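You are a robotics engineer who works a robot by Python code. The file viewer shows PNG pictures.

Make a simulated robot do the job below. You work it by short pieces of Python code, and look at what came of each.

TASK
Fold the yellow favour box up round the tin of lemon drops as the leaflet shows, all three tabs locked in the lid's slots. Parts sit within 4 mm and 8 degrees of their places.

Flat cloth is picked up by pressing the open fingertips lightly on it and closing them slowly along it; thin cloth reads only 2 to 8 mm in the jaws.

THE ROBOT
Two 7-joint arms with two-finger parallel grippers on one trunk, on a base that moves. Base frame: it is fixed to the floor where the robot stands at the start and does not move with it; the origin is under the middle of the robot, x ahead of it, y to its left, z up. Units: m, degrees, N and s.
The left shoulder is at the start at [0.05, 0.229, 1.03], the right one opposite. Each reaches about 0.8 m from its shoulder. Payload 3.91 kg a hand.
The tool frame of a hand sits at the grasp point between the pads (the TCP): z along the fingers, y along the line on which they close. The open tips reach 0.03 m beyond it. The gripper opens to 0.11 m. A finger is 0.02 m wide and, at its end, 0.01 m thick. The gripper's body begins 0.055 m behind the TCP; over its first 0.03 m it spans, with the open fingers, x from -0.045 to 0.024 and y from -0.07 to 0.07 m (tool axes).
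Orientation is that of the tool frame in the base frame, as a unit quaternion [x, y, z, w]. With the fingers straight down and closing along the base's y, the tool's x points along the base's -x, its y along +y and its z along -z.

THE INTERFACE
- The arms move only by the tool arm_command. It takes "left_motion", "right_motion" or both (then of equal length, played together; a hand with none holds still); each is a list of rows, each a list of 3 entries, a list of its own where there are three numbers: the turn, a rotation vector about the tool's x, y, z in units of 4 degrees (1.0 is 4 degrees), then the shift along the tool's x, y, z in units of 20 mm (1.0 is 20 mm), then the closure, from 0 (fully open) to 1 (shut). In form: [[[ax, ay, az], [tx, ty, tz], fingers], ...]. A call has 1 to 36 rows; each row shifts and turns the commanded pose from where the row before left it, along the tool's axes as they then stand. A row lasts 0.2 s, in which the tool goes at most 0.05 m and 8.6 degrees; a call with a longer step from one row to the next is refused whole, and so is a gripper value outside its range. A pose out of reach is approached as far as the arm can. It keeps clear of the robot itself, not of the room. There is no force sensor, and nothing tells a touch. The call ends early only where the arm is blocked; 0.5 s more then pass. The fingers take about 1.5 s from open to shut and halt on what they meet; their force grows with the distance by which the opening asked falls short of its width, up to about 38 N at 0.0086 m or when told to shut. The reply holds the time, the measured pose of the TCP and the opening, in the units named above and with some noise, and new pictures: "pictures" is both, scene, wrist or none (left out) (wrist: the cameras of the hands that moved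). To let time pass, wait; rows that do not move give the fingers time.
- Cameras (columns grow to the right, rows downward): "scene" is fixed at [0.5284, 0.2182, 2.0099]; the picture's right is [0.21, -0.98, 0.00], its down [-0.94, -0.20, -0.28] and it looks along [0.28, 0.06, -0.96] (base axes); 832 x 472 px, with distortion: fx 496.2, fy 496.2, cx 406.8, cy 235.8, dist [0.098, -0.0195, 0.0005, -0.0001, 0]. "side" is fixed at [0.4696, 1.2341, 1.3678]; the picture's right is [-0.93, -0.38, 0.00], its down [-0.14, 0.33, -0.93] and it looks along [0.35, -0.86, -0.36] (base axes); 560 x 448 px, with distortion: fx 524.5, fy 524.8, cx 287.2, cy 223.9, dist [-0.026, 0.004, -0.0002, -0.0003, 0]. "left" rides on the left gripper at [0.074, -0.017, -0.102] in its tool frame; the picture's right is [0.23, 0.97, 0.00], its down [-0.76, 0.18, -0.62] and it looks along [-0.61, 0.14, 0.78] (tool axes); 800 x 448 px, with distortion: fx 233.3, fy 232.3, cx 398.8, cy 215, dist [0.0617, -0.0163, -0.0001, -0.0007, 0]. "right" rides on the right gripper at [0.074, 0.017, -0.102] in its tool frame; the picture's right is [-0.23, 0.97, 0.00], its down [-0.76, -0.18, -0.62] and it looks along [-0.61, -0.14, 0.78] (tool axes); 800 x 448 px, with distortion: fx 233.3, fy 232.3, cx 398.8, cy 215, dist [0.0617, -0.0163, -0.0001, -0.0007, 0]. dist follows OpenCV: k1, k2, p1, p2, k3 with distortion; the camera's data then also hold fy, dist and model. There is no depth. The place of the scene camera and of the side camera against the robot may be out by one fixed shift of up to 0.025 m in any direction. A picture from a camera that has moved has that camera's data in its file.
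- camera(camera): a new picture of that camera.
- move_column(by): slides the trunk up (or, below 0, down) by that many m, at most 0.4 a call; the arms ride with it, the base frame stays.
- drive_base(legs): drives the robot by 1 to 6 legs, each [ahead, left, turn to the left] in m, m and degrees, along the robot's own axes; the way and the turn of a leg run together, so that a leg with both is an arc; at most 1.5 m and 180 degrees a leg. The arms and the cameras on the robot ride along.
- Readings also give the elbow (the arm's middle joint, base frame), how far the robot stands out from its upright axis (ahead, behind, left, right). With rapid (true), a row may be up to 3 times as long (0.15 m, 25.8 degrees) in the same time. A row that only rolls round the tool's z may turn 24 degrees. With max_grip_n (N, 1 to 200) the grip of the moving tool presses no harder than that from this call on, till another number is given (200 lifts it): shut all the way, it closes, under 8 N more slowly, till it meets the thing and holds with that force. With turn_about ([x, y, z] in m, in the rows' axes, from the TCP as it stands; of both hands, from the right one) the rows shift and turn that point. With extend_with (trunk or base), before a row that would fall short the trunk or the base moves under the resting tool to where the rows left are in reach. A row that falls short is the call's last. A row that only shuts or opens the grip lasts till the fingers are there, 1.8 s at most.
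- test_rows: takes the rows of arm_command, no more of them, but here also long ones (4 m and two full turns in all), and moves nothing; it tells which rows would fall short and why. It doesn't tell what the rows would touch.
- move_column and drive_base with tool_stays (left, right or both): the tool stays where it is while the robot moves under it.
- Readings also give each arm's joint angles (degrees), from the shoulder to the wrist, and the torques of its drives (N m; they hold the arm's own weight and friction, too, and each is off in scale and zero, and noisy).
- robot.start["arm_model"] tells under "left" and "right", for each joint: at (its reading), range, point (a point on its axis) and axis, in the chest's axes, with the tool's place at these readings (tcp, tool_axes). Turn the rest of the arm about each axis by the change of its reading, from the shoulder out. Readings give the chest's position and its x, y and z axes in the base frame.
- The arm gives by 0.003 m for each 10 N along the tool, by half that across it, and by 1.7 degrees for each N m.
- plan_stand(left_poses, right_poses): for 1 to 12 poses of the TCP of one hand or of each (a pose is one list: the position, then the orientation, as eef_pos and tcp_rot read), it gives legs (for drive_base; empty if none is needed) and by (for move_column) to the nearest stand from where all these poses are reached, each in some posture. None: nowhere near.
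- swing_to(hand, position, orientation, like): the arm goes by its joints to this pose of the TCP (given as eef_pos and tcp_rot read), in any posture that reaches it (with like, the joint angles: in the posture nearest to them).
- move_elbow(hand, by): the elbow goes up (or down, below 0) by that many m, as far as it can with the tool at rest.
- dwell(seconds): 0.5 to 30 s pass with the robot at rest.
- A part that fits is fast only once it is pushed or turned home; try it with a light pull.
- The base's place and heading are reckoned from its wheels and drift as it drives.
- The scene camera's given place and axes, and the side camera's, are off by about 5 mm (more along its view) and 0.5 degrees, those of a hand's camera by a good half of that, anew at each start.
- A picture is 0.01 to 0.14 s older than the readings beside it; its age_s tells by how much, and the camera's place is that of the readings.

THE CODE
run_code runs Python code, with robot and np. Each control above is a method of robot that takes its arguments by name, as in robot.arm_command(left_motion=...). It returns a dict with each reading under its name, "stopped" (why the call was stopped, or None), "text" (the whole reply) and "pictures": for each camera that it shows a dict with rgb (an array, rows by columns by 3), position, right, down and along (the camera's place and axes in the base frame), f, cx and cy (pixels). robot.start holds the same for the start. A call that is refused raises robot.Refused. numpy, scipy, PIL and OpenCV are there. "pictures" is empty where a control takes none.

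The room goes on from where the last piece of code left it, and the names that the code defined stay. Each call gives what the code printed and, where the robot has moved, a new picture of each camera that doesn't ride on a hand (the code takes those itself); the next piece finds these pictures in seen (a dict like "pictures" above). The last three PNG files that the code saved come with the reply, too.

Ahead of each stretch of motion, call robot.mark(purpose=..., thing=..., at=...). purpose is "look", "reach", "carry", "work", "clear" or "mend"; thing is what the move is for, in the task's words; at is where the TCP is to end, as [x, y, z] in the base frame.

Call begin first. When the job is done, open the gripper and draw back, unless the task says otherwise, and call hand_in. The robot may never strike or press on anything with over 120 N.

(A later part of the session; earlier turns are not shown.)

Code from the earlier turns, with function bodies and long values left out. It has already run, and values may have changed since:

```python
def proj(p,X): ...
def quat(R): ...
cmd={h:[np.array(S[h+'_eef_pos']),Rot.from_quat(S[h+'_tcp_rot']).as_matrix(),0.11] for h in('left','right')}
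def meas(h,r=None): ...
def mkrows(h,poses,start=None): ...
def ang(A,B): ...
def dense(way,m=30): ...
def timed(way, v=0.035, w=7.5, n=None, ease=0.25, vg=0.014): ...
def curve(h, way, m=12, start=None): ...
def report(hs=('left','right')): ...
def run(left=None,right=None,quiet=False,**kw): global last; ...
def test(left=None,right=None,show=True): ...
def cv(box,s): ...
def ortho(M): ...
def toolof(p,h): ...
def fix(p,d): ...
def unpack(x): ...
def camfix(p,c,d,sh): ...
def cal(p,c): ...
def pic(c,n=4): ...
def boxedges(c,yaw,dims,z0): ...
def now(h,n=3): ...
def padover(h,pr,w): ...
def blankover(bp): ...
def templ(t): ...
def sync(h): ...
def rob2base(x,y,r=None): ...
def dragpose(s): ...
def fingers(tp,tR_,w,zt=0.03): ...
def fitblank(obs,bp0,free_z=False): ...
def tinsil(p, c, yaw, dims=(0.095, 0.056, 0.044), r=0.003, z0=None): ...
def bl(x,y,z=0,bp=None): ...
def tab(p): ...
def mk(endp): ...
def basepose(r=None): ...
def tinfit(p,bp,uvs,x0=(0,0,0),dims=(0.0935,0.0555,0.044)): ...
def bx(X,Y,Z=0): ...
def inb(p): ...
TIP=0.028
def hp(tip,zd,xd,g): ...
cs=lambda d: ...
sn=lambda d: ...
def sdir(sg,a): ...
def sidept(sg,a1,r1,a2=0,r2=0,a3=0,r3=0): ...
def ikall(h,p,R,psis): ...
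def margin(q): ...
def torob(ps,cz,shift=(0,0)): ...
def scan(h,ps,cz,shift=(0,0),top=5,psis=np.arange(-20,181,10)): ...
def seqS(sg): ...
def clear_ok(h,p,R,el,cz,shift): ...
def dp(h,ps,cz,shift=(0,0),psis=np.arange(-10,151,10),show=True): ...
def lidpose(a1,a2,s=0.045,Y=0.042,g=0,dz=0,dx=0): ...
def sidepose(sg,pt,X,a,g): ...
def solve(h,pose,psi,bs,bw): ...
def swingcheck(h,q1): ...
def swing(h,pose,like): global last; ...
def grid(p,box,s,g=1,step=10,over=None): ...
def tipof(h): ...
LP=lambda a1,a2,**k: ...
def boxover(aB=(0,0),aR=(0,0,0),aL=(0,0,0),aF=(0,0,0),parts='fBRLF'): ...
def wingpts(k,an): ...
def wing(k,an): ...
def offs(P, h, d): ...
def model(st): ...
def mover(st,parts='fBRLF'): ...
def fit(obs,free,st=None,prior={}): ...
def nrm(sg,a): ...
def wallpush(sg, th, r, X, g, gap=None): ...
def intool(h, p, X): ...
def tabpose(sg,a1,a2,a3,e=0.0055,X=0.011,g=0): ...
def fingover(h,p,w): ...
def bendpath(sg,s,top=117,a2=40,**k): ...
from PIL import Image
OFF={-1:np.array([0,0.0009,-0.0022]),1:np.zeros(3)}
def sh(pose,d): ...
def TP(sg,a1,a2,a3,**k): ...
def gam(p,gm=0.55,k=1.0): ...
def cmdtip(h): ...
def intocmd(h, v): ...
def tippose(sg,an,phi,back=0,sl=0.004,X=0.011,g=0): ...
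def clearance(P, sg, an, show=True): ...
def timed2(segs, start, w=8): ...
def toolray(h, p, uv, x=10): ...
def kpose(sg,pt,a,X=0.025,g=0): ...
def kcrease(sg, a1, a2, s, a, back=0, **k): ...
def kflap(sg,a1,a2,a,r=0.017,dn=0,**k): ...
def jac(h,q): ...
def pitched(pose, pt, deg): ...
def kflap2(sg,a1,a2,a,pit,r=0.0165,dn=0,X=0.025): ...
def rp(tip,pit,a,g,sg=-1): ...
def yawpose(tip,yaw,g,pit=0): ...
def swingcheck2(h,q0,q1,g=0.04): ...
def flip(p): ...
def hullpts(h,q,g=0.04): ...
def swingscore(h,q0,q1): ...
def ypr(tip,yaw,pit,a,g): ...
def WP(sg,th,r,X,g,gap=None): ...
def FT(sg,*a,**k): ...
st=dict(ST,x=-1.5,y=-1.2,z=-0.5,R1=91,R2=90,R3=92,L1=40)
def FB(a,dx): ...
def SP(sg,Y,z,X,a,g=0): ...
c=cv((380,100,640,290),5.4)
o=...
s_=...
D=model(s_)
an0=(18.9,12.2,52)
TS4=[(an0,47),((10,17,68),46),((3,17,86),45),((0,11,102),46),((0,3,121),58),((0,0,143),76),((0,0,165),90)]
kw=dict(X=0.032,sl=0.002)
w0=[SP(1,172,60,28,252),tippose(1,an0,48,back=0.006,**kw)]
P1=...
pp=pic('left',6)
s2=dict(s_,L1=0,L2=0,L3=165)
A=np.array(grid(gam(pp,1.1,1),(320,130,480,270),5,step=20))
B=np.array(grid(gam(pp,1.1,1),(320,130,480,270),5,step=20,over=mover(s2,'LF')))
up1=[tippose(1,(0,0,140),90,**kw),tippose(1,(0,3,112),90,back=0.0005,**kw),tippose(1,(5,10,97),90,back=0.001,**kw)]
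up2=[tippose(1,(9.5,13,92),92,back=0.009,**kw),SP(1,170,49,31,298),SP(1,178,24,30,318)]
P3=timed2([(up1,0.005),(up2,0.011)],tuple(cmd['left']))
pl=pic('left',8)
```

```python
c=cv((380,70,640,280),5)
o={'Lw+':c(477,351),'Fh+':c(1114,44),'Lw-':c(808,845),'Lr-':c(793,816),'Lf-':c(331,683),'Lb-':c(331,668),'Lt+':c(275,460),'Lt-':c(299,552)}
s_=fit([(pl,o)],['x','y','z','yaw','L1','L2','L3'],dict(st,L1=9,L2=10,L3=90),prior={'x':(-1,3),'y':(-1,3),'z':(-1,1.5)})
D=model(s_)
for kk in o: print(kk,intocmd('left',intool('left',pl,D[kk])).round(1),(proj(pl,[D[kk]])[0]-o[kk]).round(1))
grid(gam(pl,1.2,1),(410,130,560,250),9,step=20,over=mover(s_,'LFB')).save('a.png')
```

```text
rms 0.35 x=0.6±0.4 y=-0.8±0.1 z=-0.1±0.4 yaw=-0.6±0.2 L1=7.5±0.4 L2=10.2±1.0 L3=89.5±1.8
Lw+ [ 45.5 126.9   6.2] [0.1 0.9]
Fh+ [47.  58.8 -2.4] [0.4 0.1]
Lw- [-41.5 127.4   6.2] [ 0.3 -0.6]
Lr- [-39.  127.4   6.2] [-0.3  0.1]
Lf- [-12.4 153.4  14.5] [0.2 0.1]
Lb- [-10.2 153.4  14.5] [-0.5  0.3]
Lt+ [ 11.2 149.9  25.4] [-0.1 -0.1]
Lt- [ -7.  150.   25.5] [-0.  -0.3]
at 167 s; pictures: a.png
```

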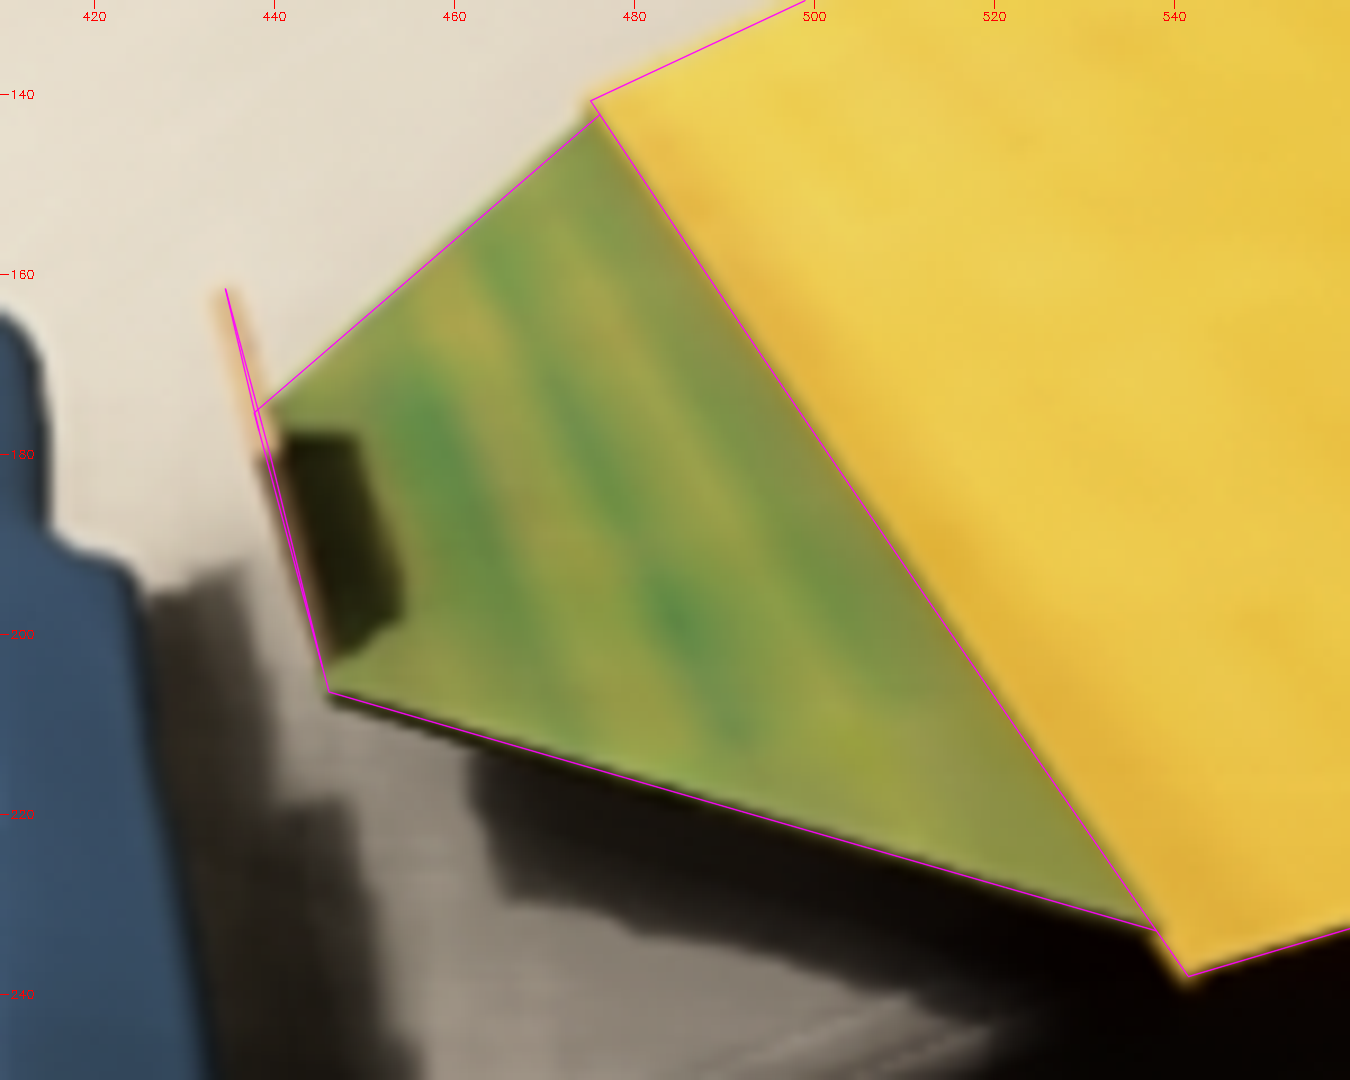

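```python
OFF[1]=np.array([0.001,-0.0005,-0.002])
w1=[kcrease(1,7.5,10.2,0.0045,335,back=0.004,X=0.028),kcrease(1,8.5,12,0.0062,333,X=0.027),kcrease(1,20,16,0.009,328,X=0.026),kflap(1,35,19,326,r=0.0168)]
P=timed2([(w1,0.007)],tuple(cmd['left']))
clearance(P[:8],1,(7.5,10.2,90));test(left=P)
robot.mark(purpose='work',thing='left wall of the favour box',at=P[-1][0].tolist())
run(left=P)
pl=pic('left',6)
grid(gam(pl,1.1,1),(340,40,700,290),4,step=20,over=mover(dict(s_,L1=37,L2=15),'LFB')).save('a.png')
```

```text
7.1/5.3 7.4/1.5 4.5/0.9 0.0/3.6 0.0/9.7 0.0/16.2 0.0/22.2 0.1/27.9
every row is in reach
t 169.4 rows 11 chest [0.053, 0.3324, 1.0273]
left p [0.5998 0.3676 0.9065] dev mm [ 1.2  0.4 -0.3] deg [ 0.2 -0.1 -0.1] grip 0.0 
   q [93.0, 29.0, -117.5, 117.6, -10.2, -90.3, -121.9] tq [12.0, -0.19, 6.36, 0.35, -0.86, -0.38, -0.01] elb [0.4158, 0.6595, 1.0322]
at 169 s; pictures: scene, side, a.png
```

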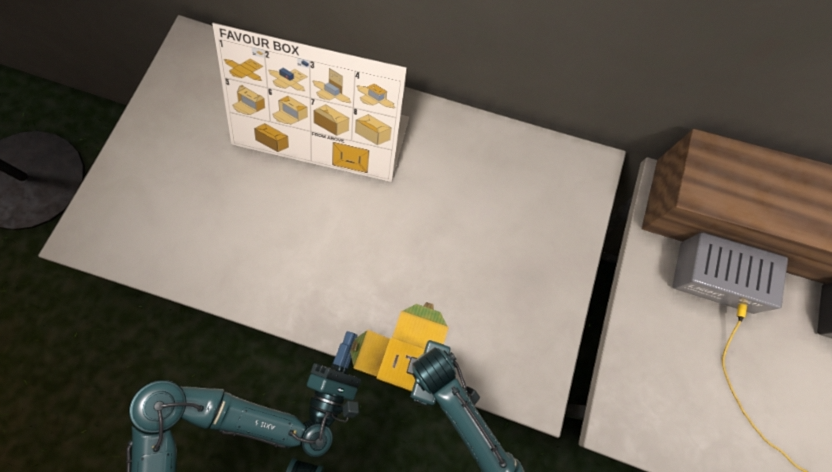

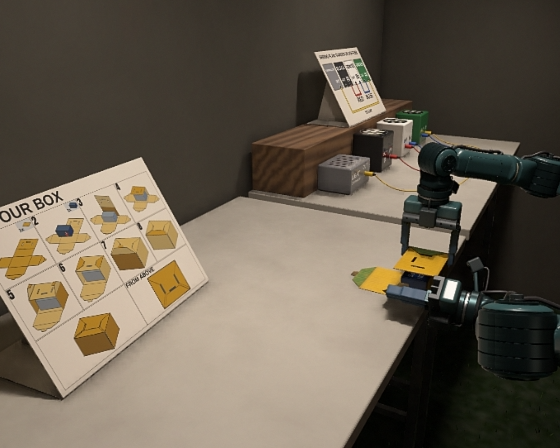

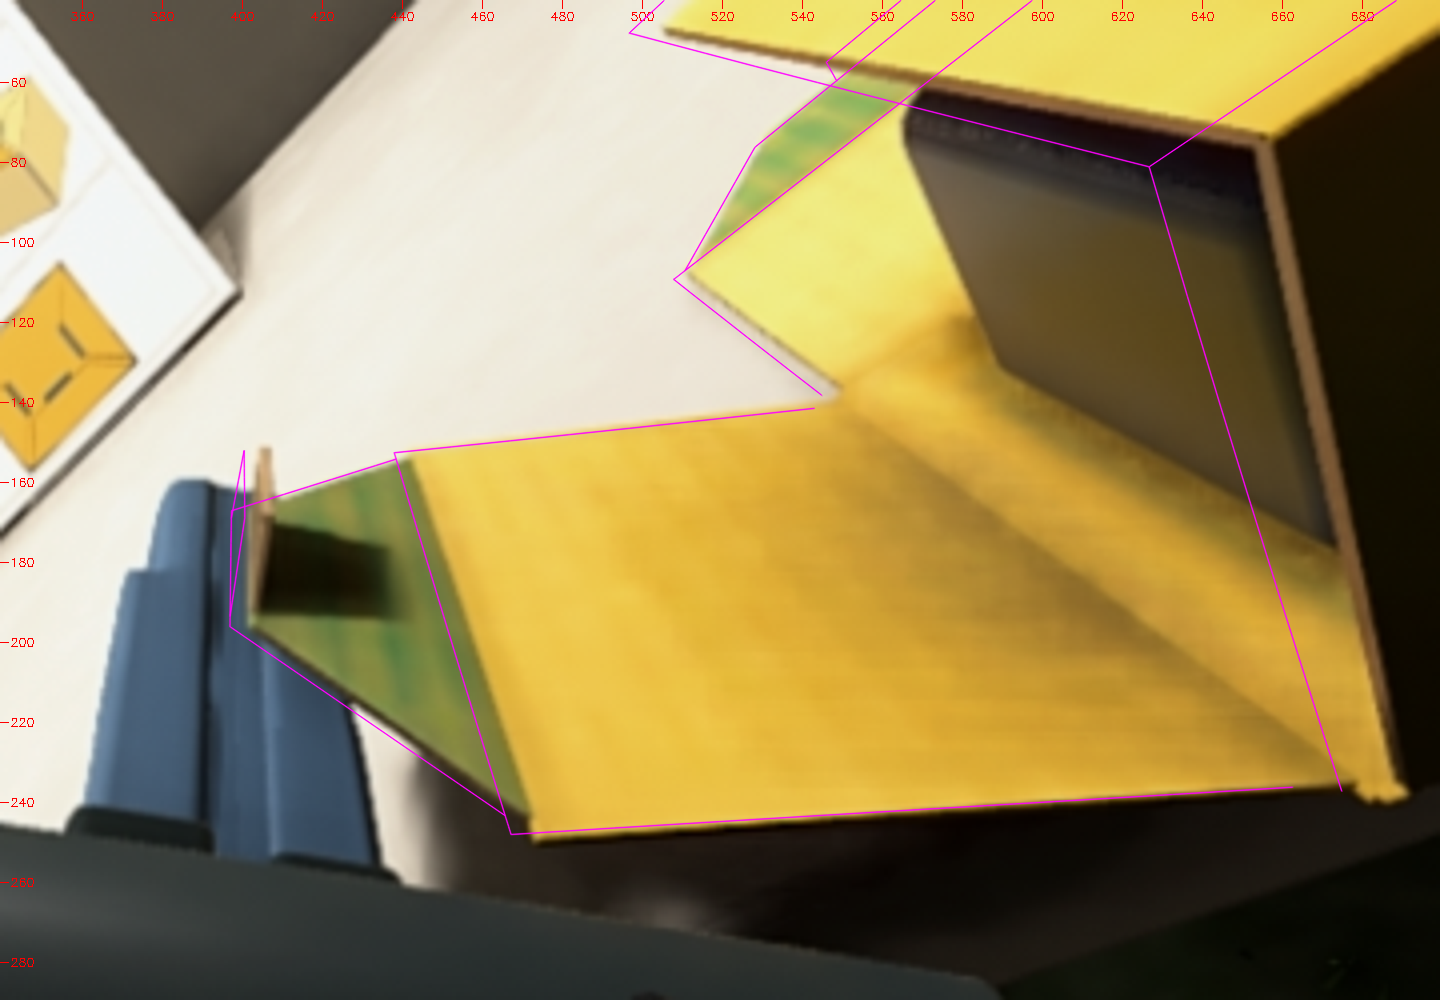

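```python
c=cv((340,40,700,290),4)
o={'Lw+':c(411,452),'Fh+':c(843,388),'Fw+':c(685,272),'Lw-':c(533,841),'Lr-':c(531,818),'Lf-':c(250,626),'Lt+':c(266,447),'Lt-':c(266,514),'Bel':c(666,28),'Btl':c(1270,138),'cbl':c(1385,800)}
s3=fit([(pl,o)],['x','y','z','yaw','roll','L1','L2','L3','b1','b2'],dict(s_,L1=37,L2=15),prior={'x':(0,3),'y':(-1,4),'z':(-1,1.5),'roll':(0,1)})
D=model(s3)
for kk in o: print(kk,intool('left',pl,D[kk]).round(1),intocmd('left',intool('left',pl,D[kk])).round(1),(proj(pl,[D[kk]])[0]-o[kk]).round(1))
grid(gam(pl,1.1,1),(340,0,760,290),3.5,step=20,over=mover(s3,'LFBf')).save('a.png')
pr=pic('right',6);grid(gam(pr,1,1),(230,60,560,300),4.5,step=20).save('c.png')
```

```text
rms 0.69 x=-1.6±0.3 y=-3.6±0.1 z=0.6±0.4 yaw=-0.6±0.1 roll=-0.4±0.2 L1=36.7±0.3 L2=16.2±0.8 L3=92.3±1.7 b1=88.2±0.3 b2=93.1±0.4
Lw+ [13.4 28.7 45.9] [ 43.9 113.2  38.6] [-0.9 -0.6]
Fh+ [37.7 92.4 47.2] [45.2 57.4 -0.7] [ 0.6 -0.7]
Fw+ [ 38.2  92.9 113.8] [111.8  56.7  -0.8] [ 0.8 -0.5]
Lw- [ 12.8  28.1 -41.1] [-43.1 114.   38.7] [1.8 0.1]
Lr- [ 12.8  28.1 -38.6] [-40.6 114.   38.7] [0.6 0.9]
Lf- [ 11.3   0.8 -11.9] [-13.9 130.6  60.5] [-0.9 -0.1]
Lt+ [22.9  0.7 11.6] [  9.6 120.9  67.1] [-0.5 -0.2]
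Lt- [22.8  0.6 -6.6] [ -8.6 121.1  67.1] [0.4 0.1]
Bel [72.5 39.9 43.5] [41.5 58.  62.3] [-0.6  0.3]
Btl [ 72.8  37.7 -45.6] [-47.6  58.9  64.3] [ 0.1 -0.3]
cbl [ 35.4  90.7 -43.6] [-45.6  60.3  -0.6] [-1.5  0.4]
at 169 s; pictures: a.png, c.png
```

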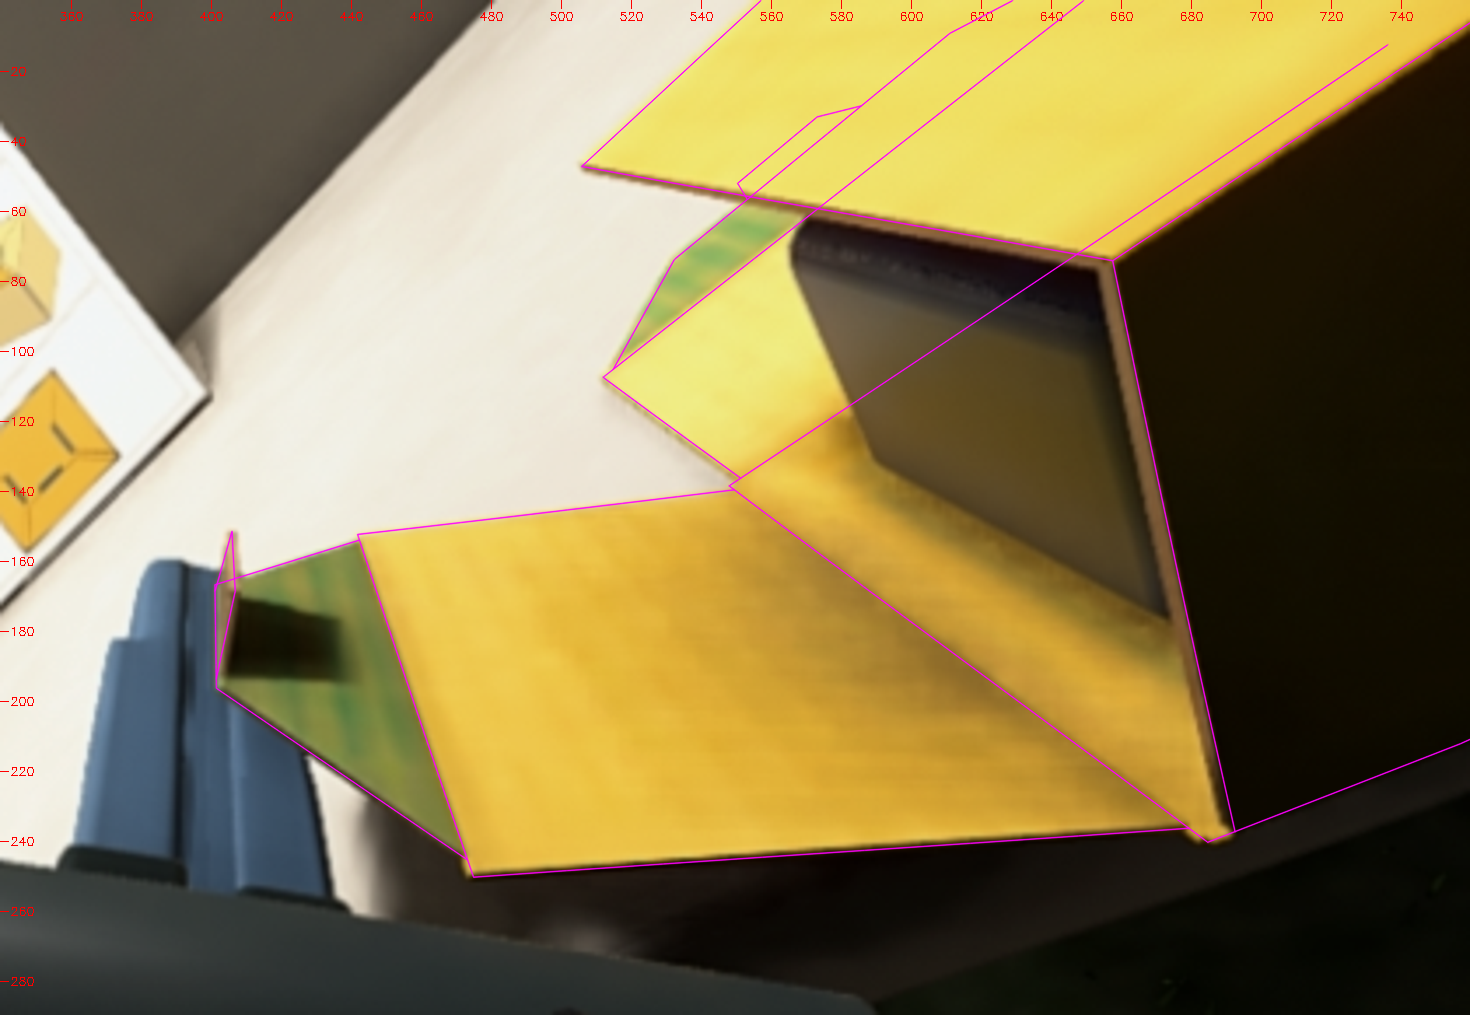

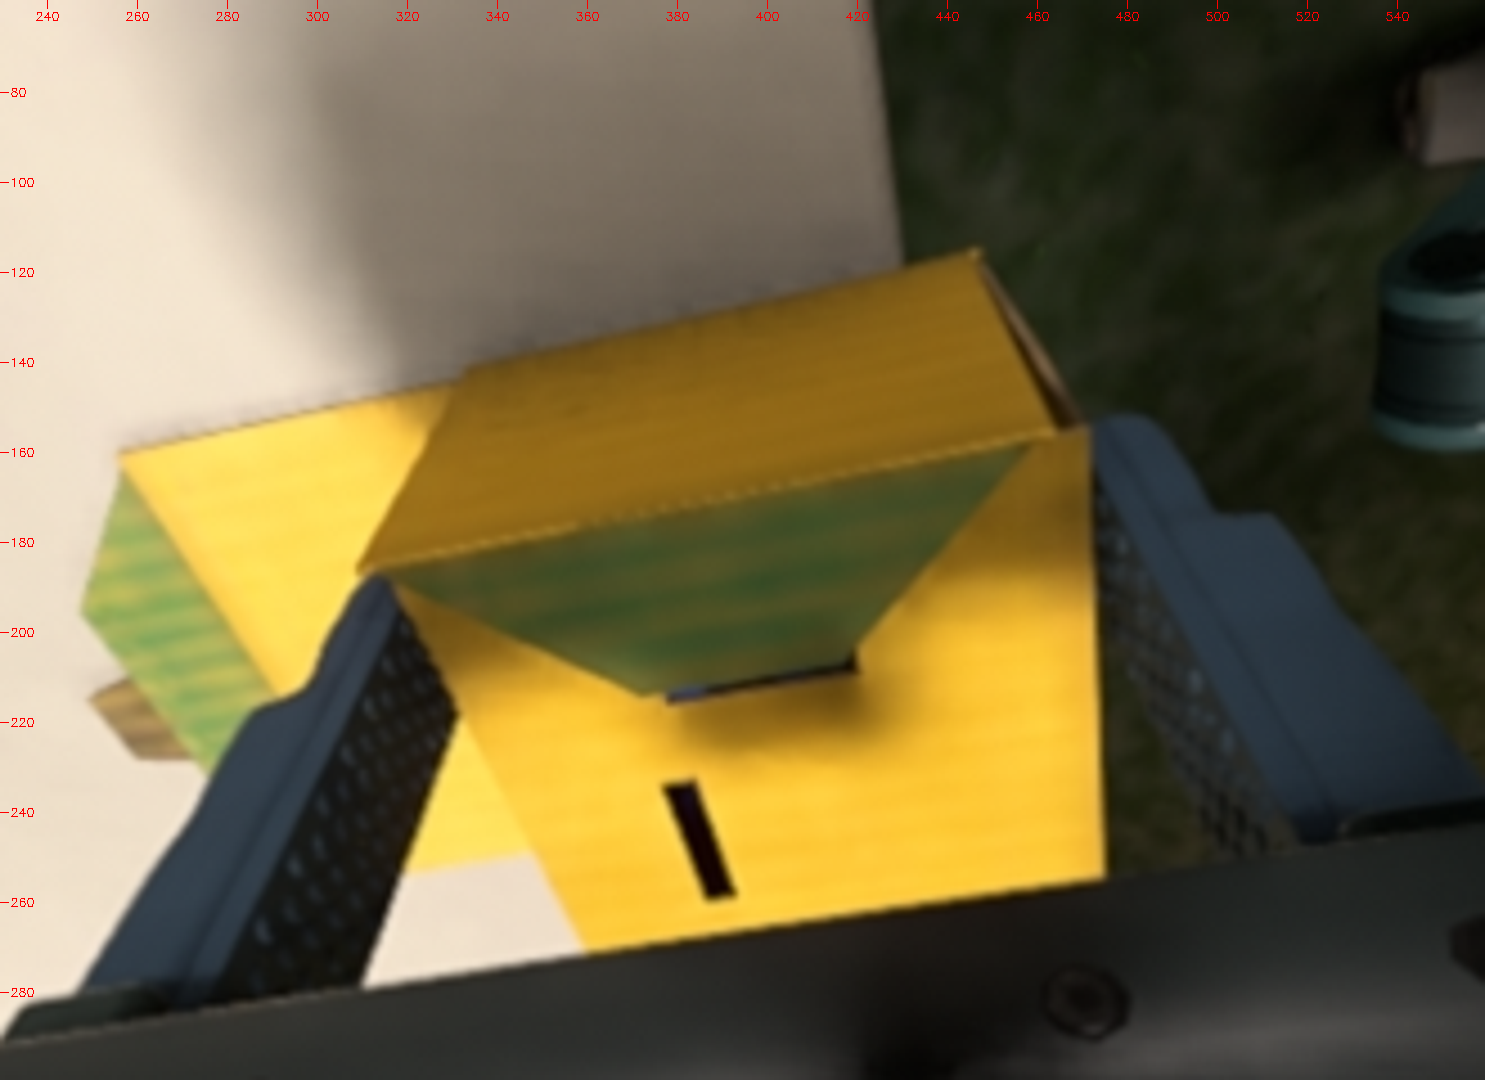

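```python
OFF[1]=np.array([0.0,-0.0008,-0.0015])
rr=0.0163
w2=[kflap2(1,50,18,330,0,r=rr),kflap2(1,66,20,335,1,r=rr),kflap2(1,80,22,341,2,r=rr),kflap2(1,87.5,31,346,3,r=rr)]
w3=[kflap2(1,88.5,44,350,4,r=rr),kflap2(1,88.5,58,354,4,r=rr)]
P=timed2([(w2,0.012),(w3,0.004)],tuple(cmd['left']))
w4=[kflap2(1,88,68,359,5,r=rr),kflap2(1,88.3,80,366,5,r=rr),kflap2(1,89.5,93,371,5,r=rr,dn=-0.002)]
test(left=P+w4)
robot.mark(purpose='work',thing='left flap of the favour box',at=P[-1][0].tolist())
run(left=P)
pl=pic('left',8)
grid(gam(pl,1.1,1),(360,90,560,270),7,step=20).save('a.png')
```

```text
every row is in reach
t 171.9 rows 11 chest [0.053, 0.3323, 1.0274]
left p [0.5907 0.2853 0.9387] dev mm [ 0.6 -1.3  0.4] deg [0.1 0.  0.2] grip 0.0 
   q [101.6, 12.9, -115.9, 110.8, 8.6, -92.6, -148.3] tq [11.57, -0.24, 5.64, -0.16, -0.69, -0.04, 0.03] elb [0.4326, 0.5757, 1.0785]
at 172 s; pictures: scene, side, a.png
```

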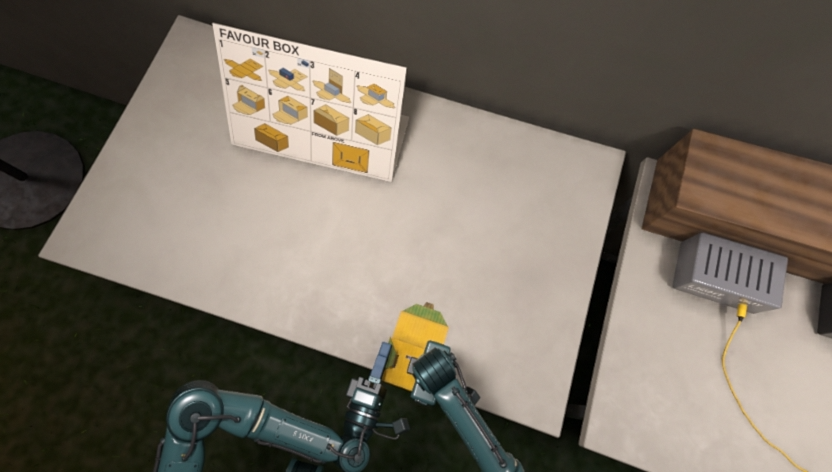

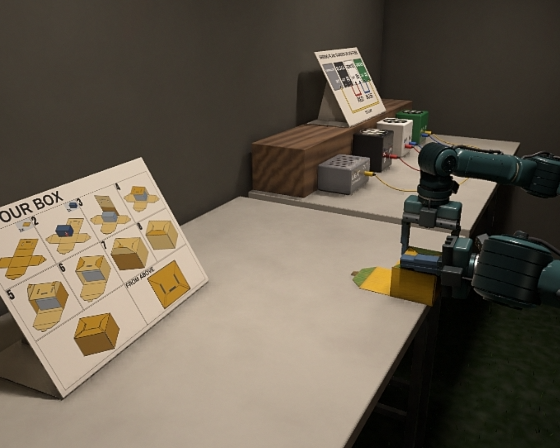

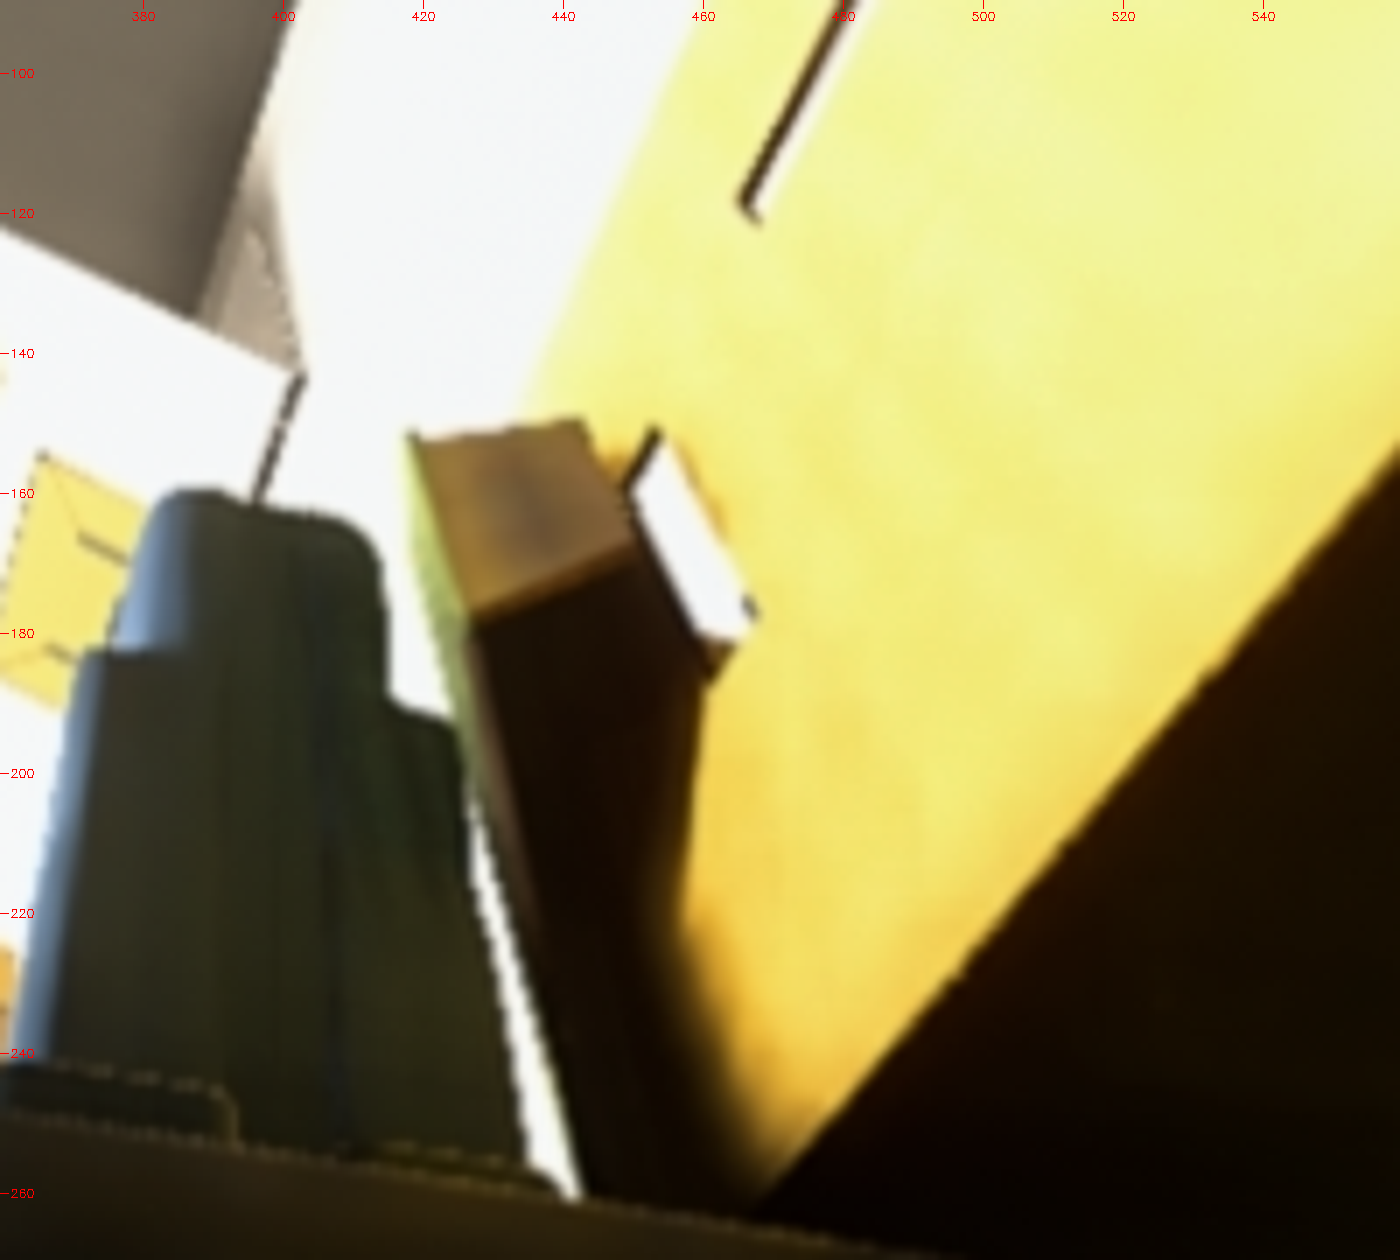

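```python
c=cv((360,90,560,270),7)
o={'Si1l':c(657,422),'Si0l':c(765,617),'So0l':c(712,688),'So1l':c(620,485),'Sf0l':c(760,228),'Sf1l':c(738,203),'Lt+':c(581,418),'Lt-':c(630,540),'Lf+':c(408,430),'Lf-':c(469,628),'Lb-':c(472,612),'Lb+':c(415,444)}
s4=fit([(pl,o)],['x','y','z','L1','L2','L3','yaw','b1','b2'],dict(s3,L1=90,L2=57,roll=0),prior={'x':(-1,2),'y':(-1.5,2),'z':(-1,1),'yaw':(-0.5,1),'L3':(90.5,2),'b2':(92,1.5),'b1':(88.5,1.5)})
D=model(s4)
for kk in o: print(kk,intocmd('left',intool('left',pl,D[kk])).round(1),(proj(pl,[D[kk]])[0]-o[kk]).round(1))
for a2 in (s4['L2'],64,68,72,80,90):
    D2=model(dict(s4,L2=a2));print(round(a2),'tip - slot centre',((inb((D2['Lt+']+D2['Lt-'])/2)-inb(D2['Sml']))*1000).round(1),'root',((inb((D2['Lb+']+D2['Lb-'])/2)-inb(D2['Sml']))*1000).round(1))
grid(gam(pl,1.1,1),(360,90,560,270),7,step=20,over=mover(s4,'LB')).save('a.png')
```

```text
rms 0.4 x=0.8±1.0 y=-0.8±0.3 z=-0.6±0.6 L1=91.8±0.5 L2=55.7±1.8 L3=89.5±1.5 yaw=-0.6±0.5 b1=88.9±0.8 b2=91.7±0.8
Si1l [13.3 29.6 62.3] [ 0.1 -0.4]
Si0l [-14.6  30.   62.5] [-0.2 -0.4]
So0l [-14.5  35.9  62.5] [0.7 0.2]
So1l [13.4 35.5 62.3] [0.2 0.5]
Sf0l [12.7 15.  62.3] [-0.1  0.4]
Sf1l [18.7 15.  62.3] [-0.3 -0.2]
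Lt+ [ 9.9 30.2 69.7] [-0.8  0.1]
Lt- [-8.3 30.4 69.7] [0.6 0.3]
Lf+ [15.4 36.5 79.3] [ 0.4 -0.4]
Lf- [-13.6  36.8  79.3] [0.5 0.4]
Lb- [-11.4  36.8  79.3] [-0.8  0.1]
Lb+ [13.2 36.5 79.3] [-0.1 -0.6]
56 tip - slot centre [ 1.4 -2.4  7.3] root [ 1.5  3.8 16.9]
64 tip - slot centre [ 1.4 -2.9  3. ] root [ 1.5  1.9 13.4]
68 tip - slot centre [ 1.4 -2.9  0.9] root [ 1.5  1.2 11.6]
72 tip - slot centre [ 1.4 -2.7 -1.2] root [1.5 0.6 9.8]
80 tip - slot centre [ 1.4 -1.9 -5.3] root [ 1.5 -0.2  6. ]
90 tip - slot centre [  1.5  -0.2 -10.2] root [ 1.5 -0.5  1.3]
at 172 s; pictures: a.png
```

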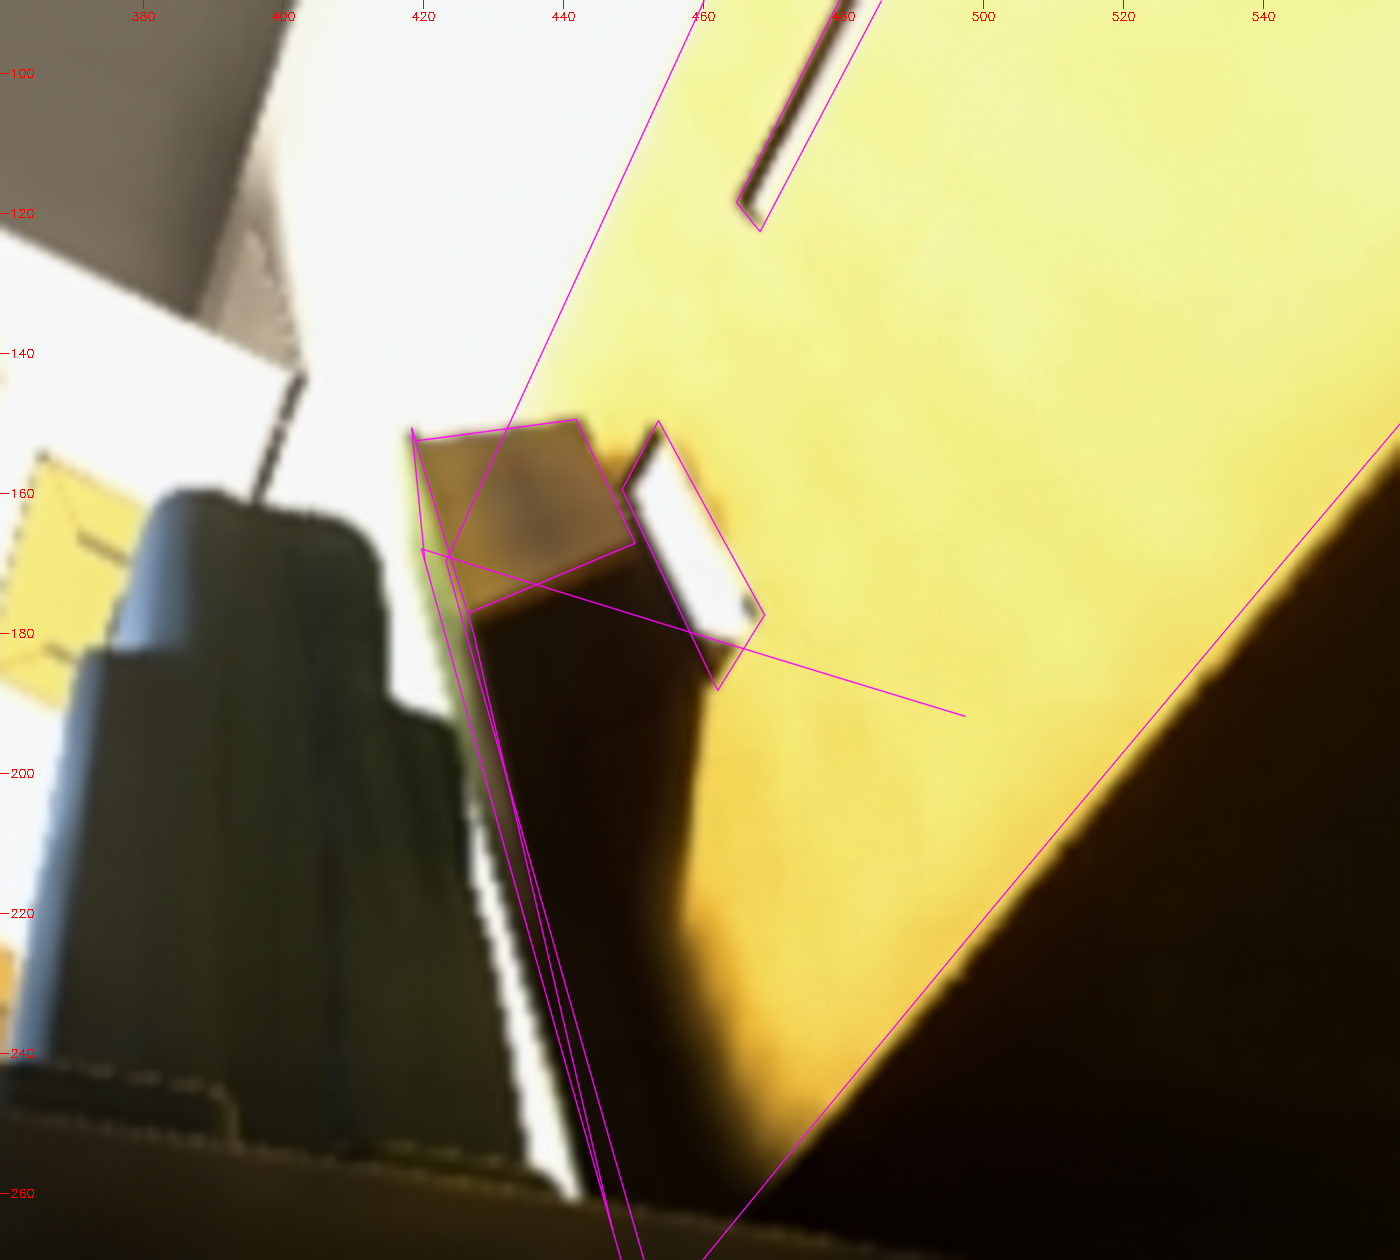

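```python
P=timed2([([kflap2(1,87,63,356,4,r=rr),kflap2(1,86,68,358,4,r=rr)],0.0015)],tuple(cmd['left']))
robot.mark(purpose='work',thing='left tab into its slot',at=P[-1][0].tolist())
run(left=P)
pl=pic('left',8)
grid(gam(pl,1.1,1),(390,100,500,210),11,step=20).save('a.png')
```

```text
t 172.8 rows 3 chest [0.0529, 0.3324, 1.0273]
left p [0.5889 0.287  0.9379] dev mm [-1.3 -0.5  0.9] deg [ 0.2  0.  -0.1] grip 0.0 
   q [102.7, 12.6, -117.2, 111.1, 9.1, -92.3, -150.9] tq [10.64, 0.41, 5.52, -0.91, -0.53, -0.32, 0.0] elb [0.4305, 0.5736, 1.0858]
at 173 s; pictures: scene, side, a.png
```

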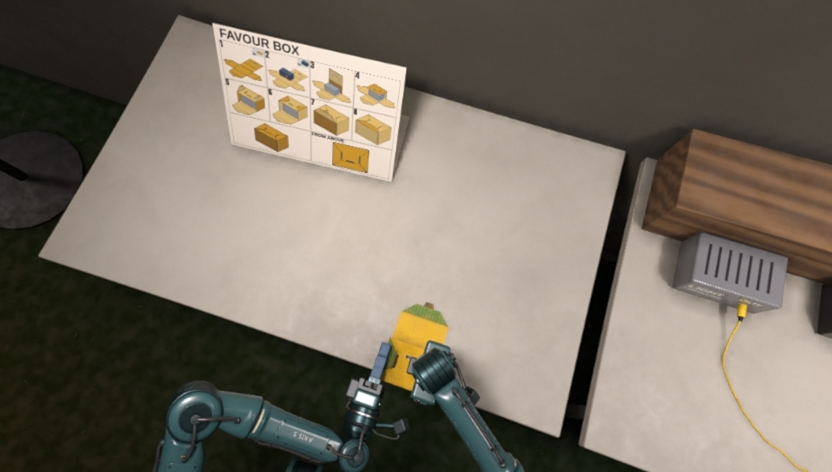

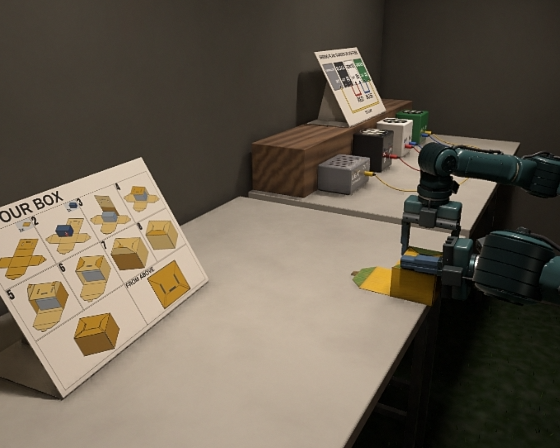

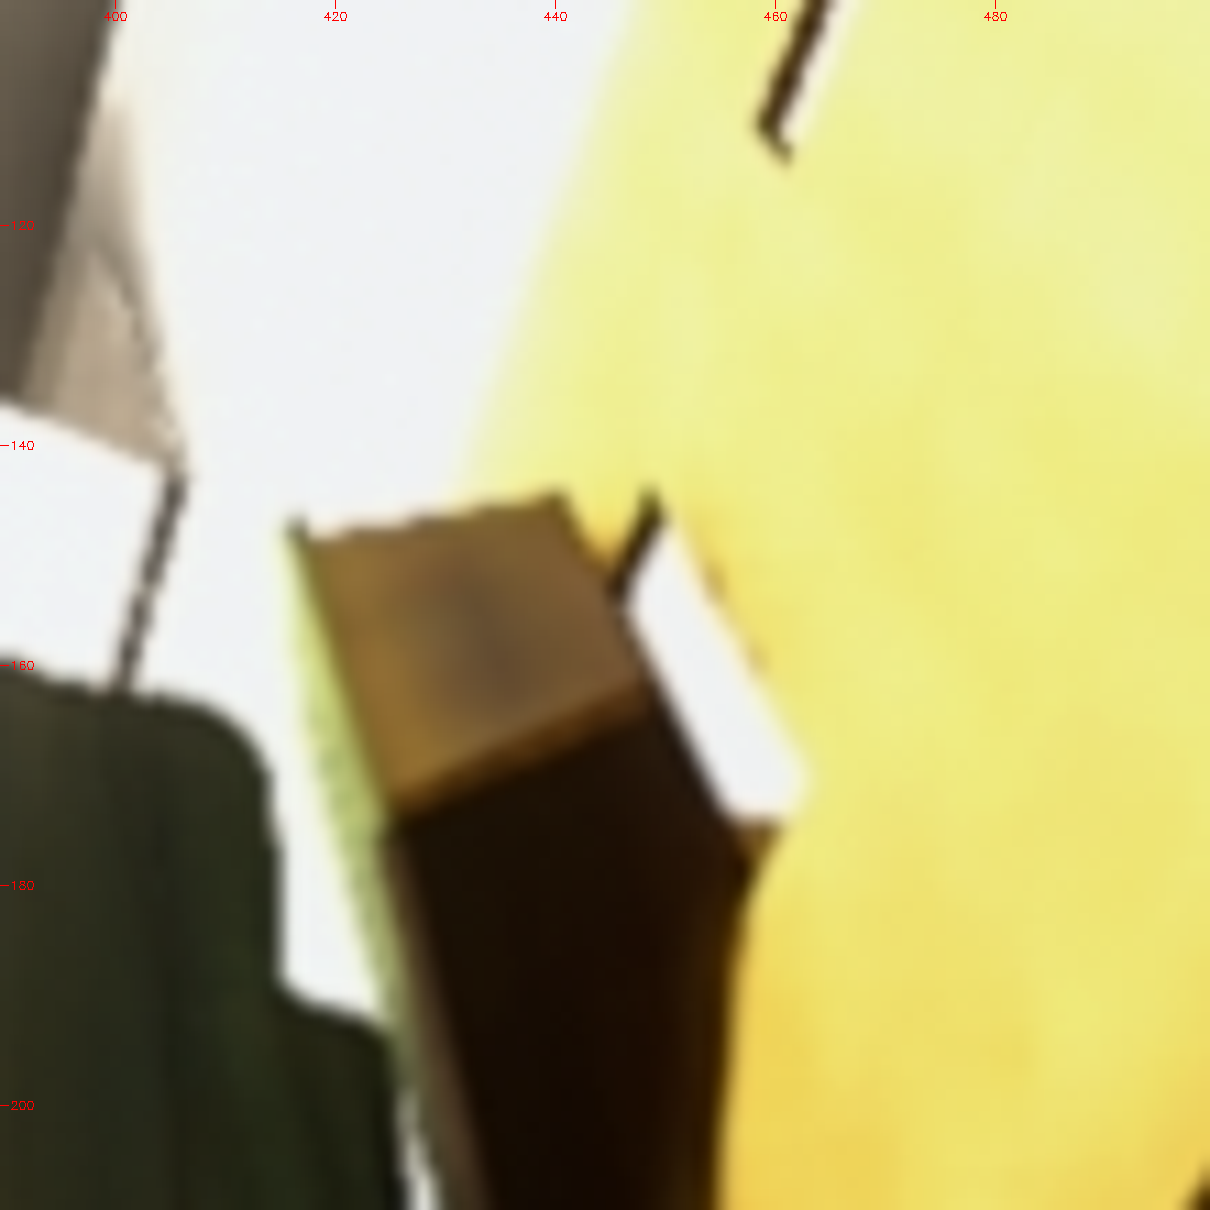

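```python
c=cv((390,100,500,210),11)
o={'Si1l':c(652,484),'Si0l':c(818,783),'So0l':c(748,885),'So1l':c(606,585),'Sf0l':c(788,168),'Sf1l':c(756,124),'Lt+':c(563,490),'Lt-':c(648,672),'Lf+':c(290,518),'Lf-':c(380,830),'Lb-':c(390,802),'Lb+':c(302,543)}
s5=fit([(pl,o)],['x','y','z','L1','L2','L3','yaw','b1','b2'],dict(s4,L1=90,L2=60,roll=0),prior={'x':(-1,2),'y':(-1.5,2),'z':(-1,1),'yaw':(-0.5,1),'L3':(90,1.5),'b2':(92,1),'b1':(88.8,1)})
D=model(s5)
for kk in ['Lf+','Lf-','Sml']: print(kk,intool('left',pl,D[kk]).round(1),intocmd('left',intool('left',pl,D[kk])).round(1))
for a2 in (s5['L2'],68,72,90):
    D2=model(dict(s5,L2=a2));print(round(a2),'tip - slot centre',((inb((D2['Lt+']+D2['Lt-'])/2)-inb(D2['Sml']))*1000).round(1))
```

```text
rms 0.52 x=-0.2±1.0 y=-0.8±0.3 z=-1.6±0.6 L1=91.6±0.4 L2=59.1±1.3 L3=88.5±1.2 yaw=-0.6±0.5 b1=89.3±0.7 b2=91.2±0.6
Lf+ [23.9  6.5 18.3] [15.7 36.1 78.2]
Lf- [ 23.6   8.5 -10.7] [-13.3  36.3  78.1]
Sml [26.5 23.2  3.9] [ 0.2 32.9 62.6]
59 tip - slot centre [ 1.  -2.7  5.7]
68 tip - slot centre [ 1.  -2.8  1. ]
72 tip - slot centre [ 1.  -2.7 -1.1]
90 tip - slot centre [  1.   -0.2 -10.2]
at 173 s; pictures: none, as the robot has not moved
```

```python
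def bpose(sg,Y,z,xoff,a,pit,X=0.025):
    # cmd frame: the flap's tip edge at (Y,z) mm lies on the fingers' back, xoff mm from their middle
    C=np.array([0,sg*Y,z])/1000
    return pitched(sidepose(sg,C+0.0133*sdir(sg,a+90)+xoff/1000*sdir(sg,a),X,a,0),C+[X-0.031,0,0],pit)
wa=[bpose(1,40.5,76.2,10,358,4),bpose(1,36.2,78.0,10,358,4),bpose(1,35.6,77.0,4,358,4)]
wb=[bpose(1,35.2,76.0,3,358,4),bpose(1,36.6,74.3,3,358,4)]
wc=[bpose(1,35.5,71.3,3,360,4),bpose(1,34.5,68,3,362,5),bpose(1,33.9,61.5,3,364,5)]
P=timed2([(wa,0.005),(wb,0.001)],tuple(cmd['left']))
print(cmdtip('left'));print([(inb(p+TIP*R[:,2])*1000).round(1).tolist() for p,R,g in P]);r=test(left=P+wc)
if r['every row is in reach']:
    robot.mark(purpose='work',thing='left tab into its slot',at=P[-1][0].tolist())
    run(left=P)
    pl=pic('left',8)
    grid(gam(pl,1.1,1),(390,120,500,230),11,step=20).save('a.png')
```

```text
[25.8074 60.2063 83.0863]
[[25.8, 58.8, 83.7], [25.8, 54.8, 85.3], [25.8, 50.2, 87.3], [25.8, 45.5, 88.7], [25.8, 40.6, 88.1], [25.8, 39.2, 87.6], [25.8, 38.7, 86.9], [25.8, 39.1, 86.0], [25.8, 39.8, 85.5], [25.8, 40.1, 85.3]]
every row is in reach
at 173 s; pictures: scene, side
```

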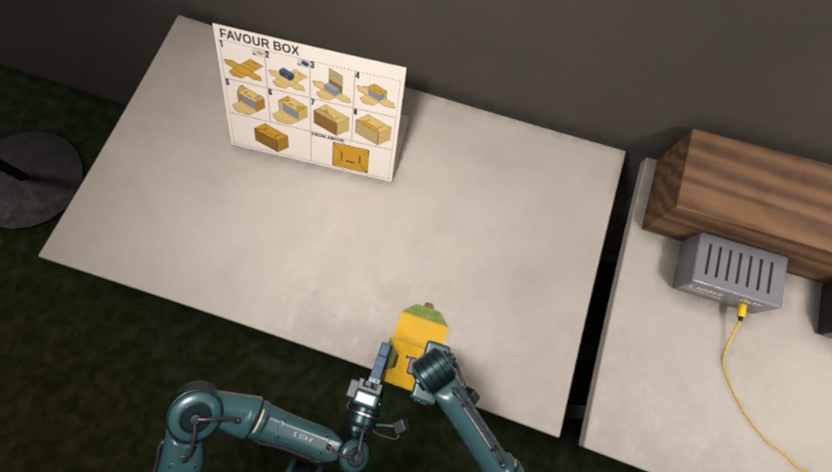

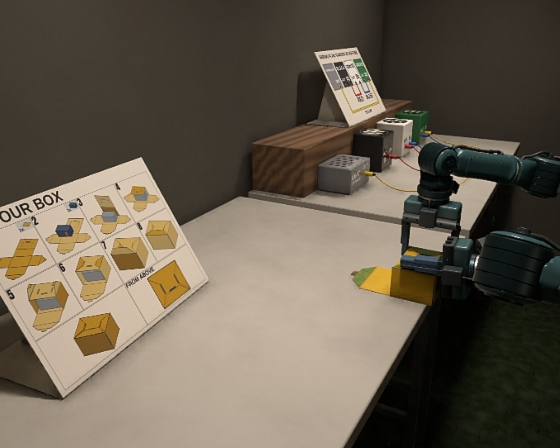

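```python
robot.mark(purpose='work',thing='left tab into its slot',at=P[-1][0].tolist())
run(left=P)
pl=pic('left',8)
grid(gam(pl,1.1,1),(390,120,500,230),11,step=20).save('a.png')
```

```text
t 175.0 rows 10 chest [0.053, 0.3324, 1.0273]
left p [0.5887 0.2642 0.9396] dev mm [ 0.5 -3.3  0.4] deg [ 0.2  0.1 -0. ] grip 0.0 
   q [102.1, 9.1, -115.8, 108.1, 10.6, -92.9, -151.7] tq [11.57, 0.94, 6.06, -0.76, -0.74, -0.4, 0.04] elb [0.4317, 0.5551, 1.0821]
at 175 s; pictures: scene, side, a.png
```

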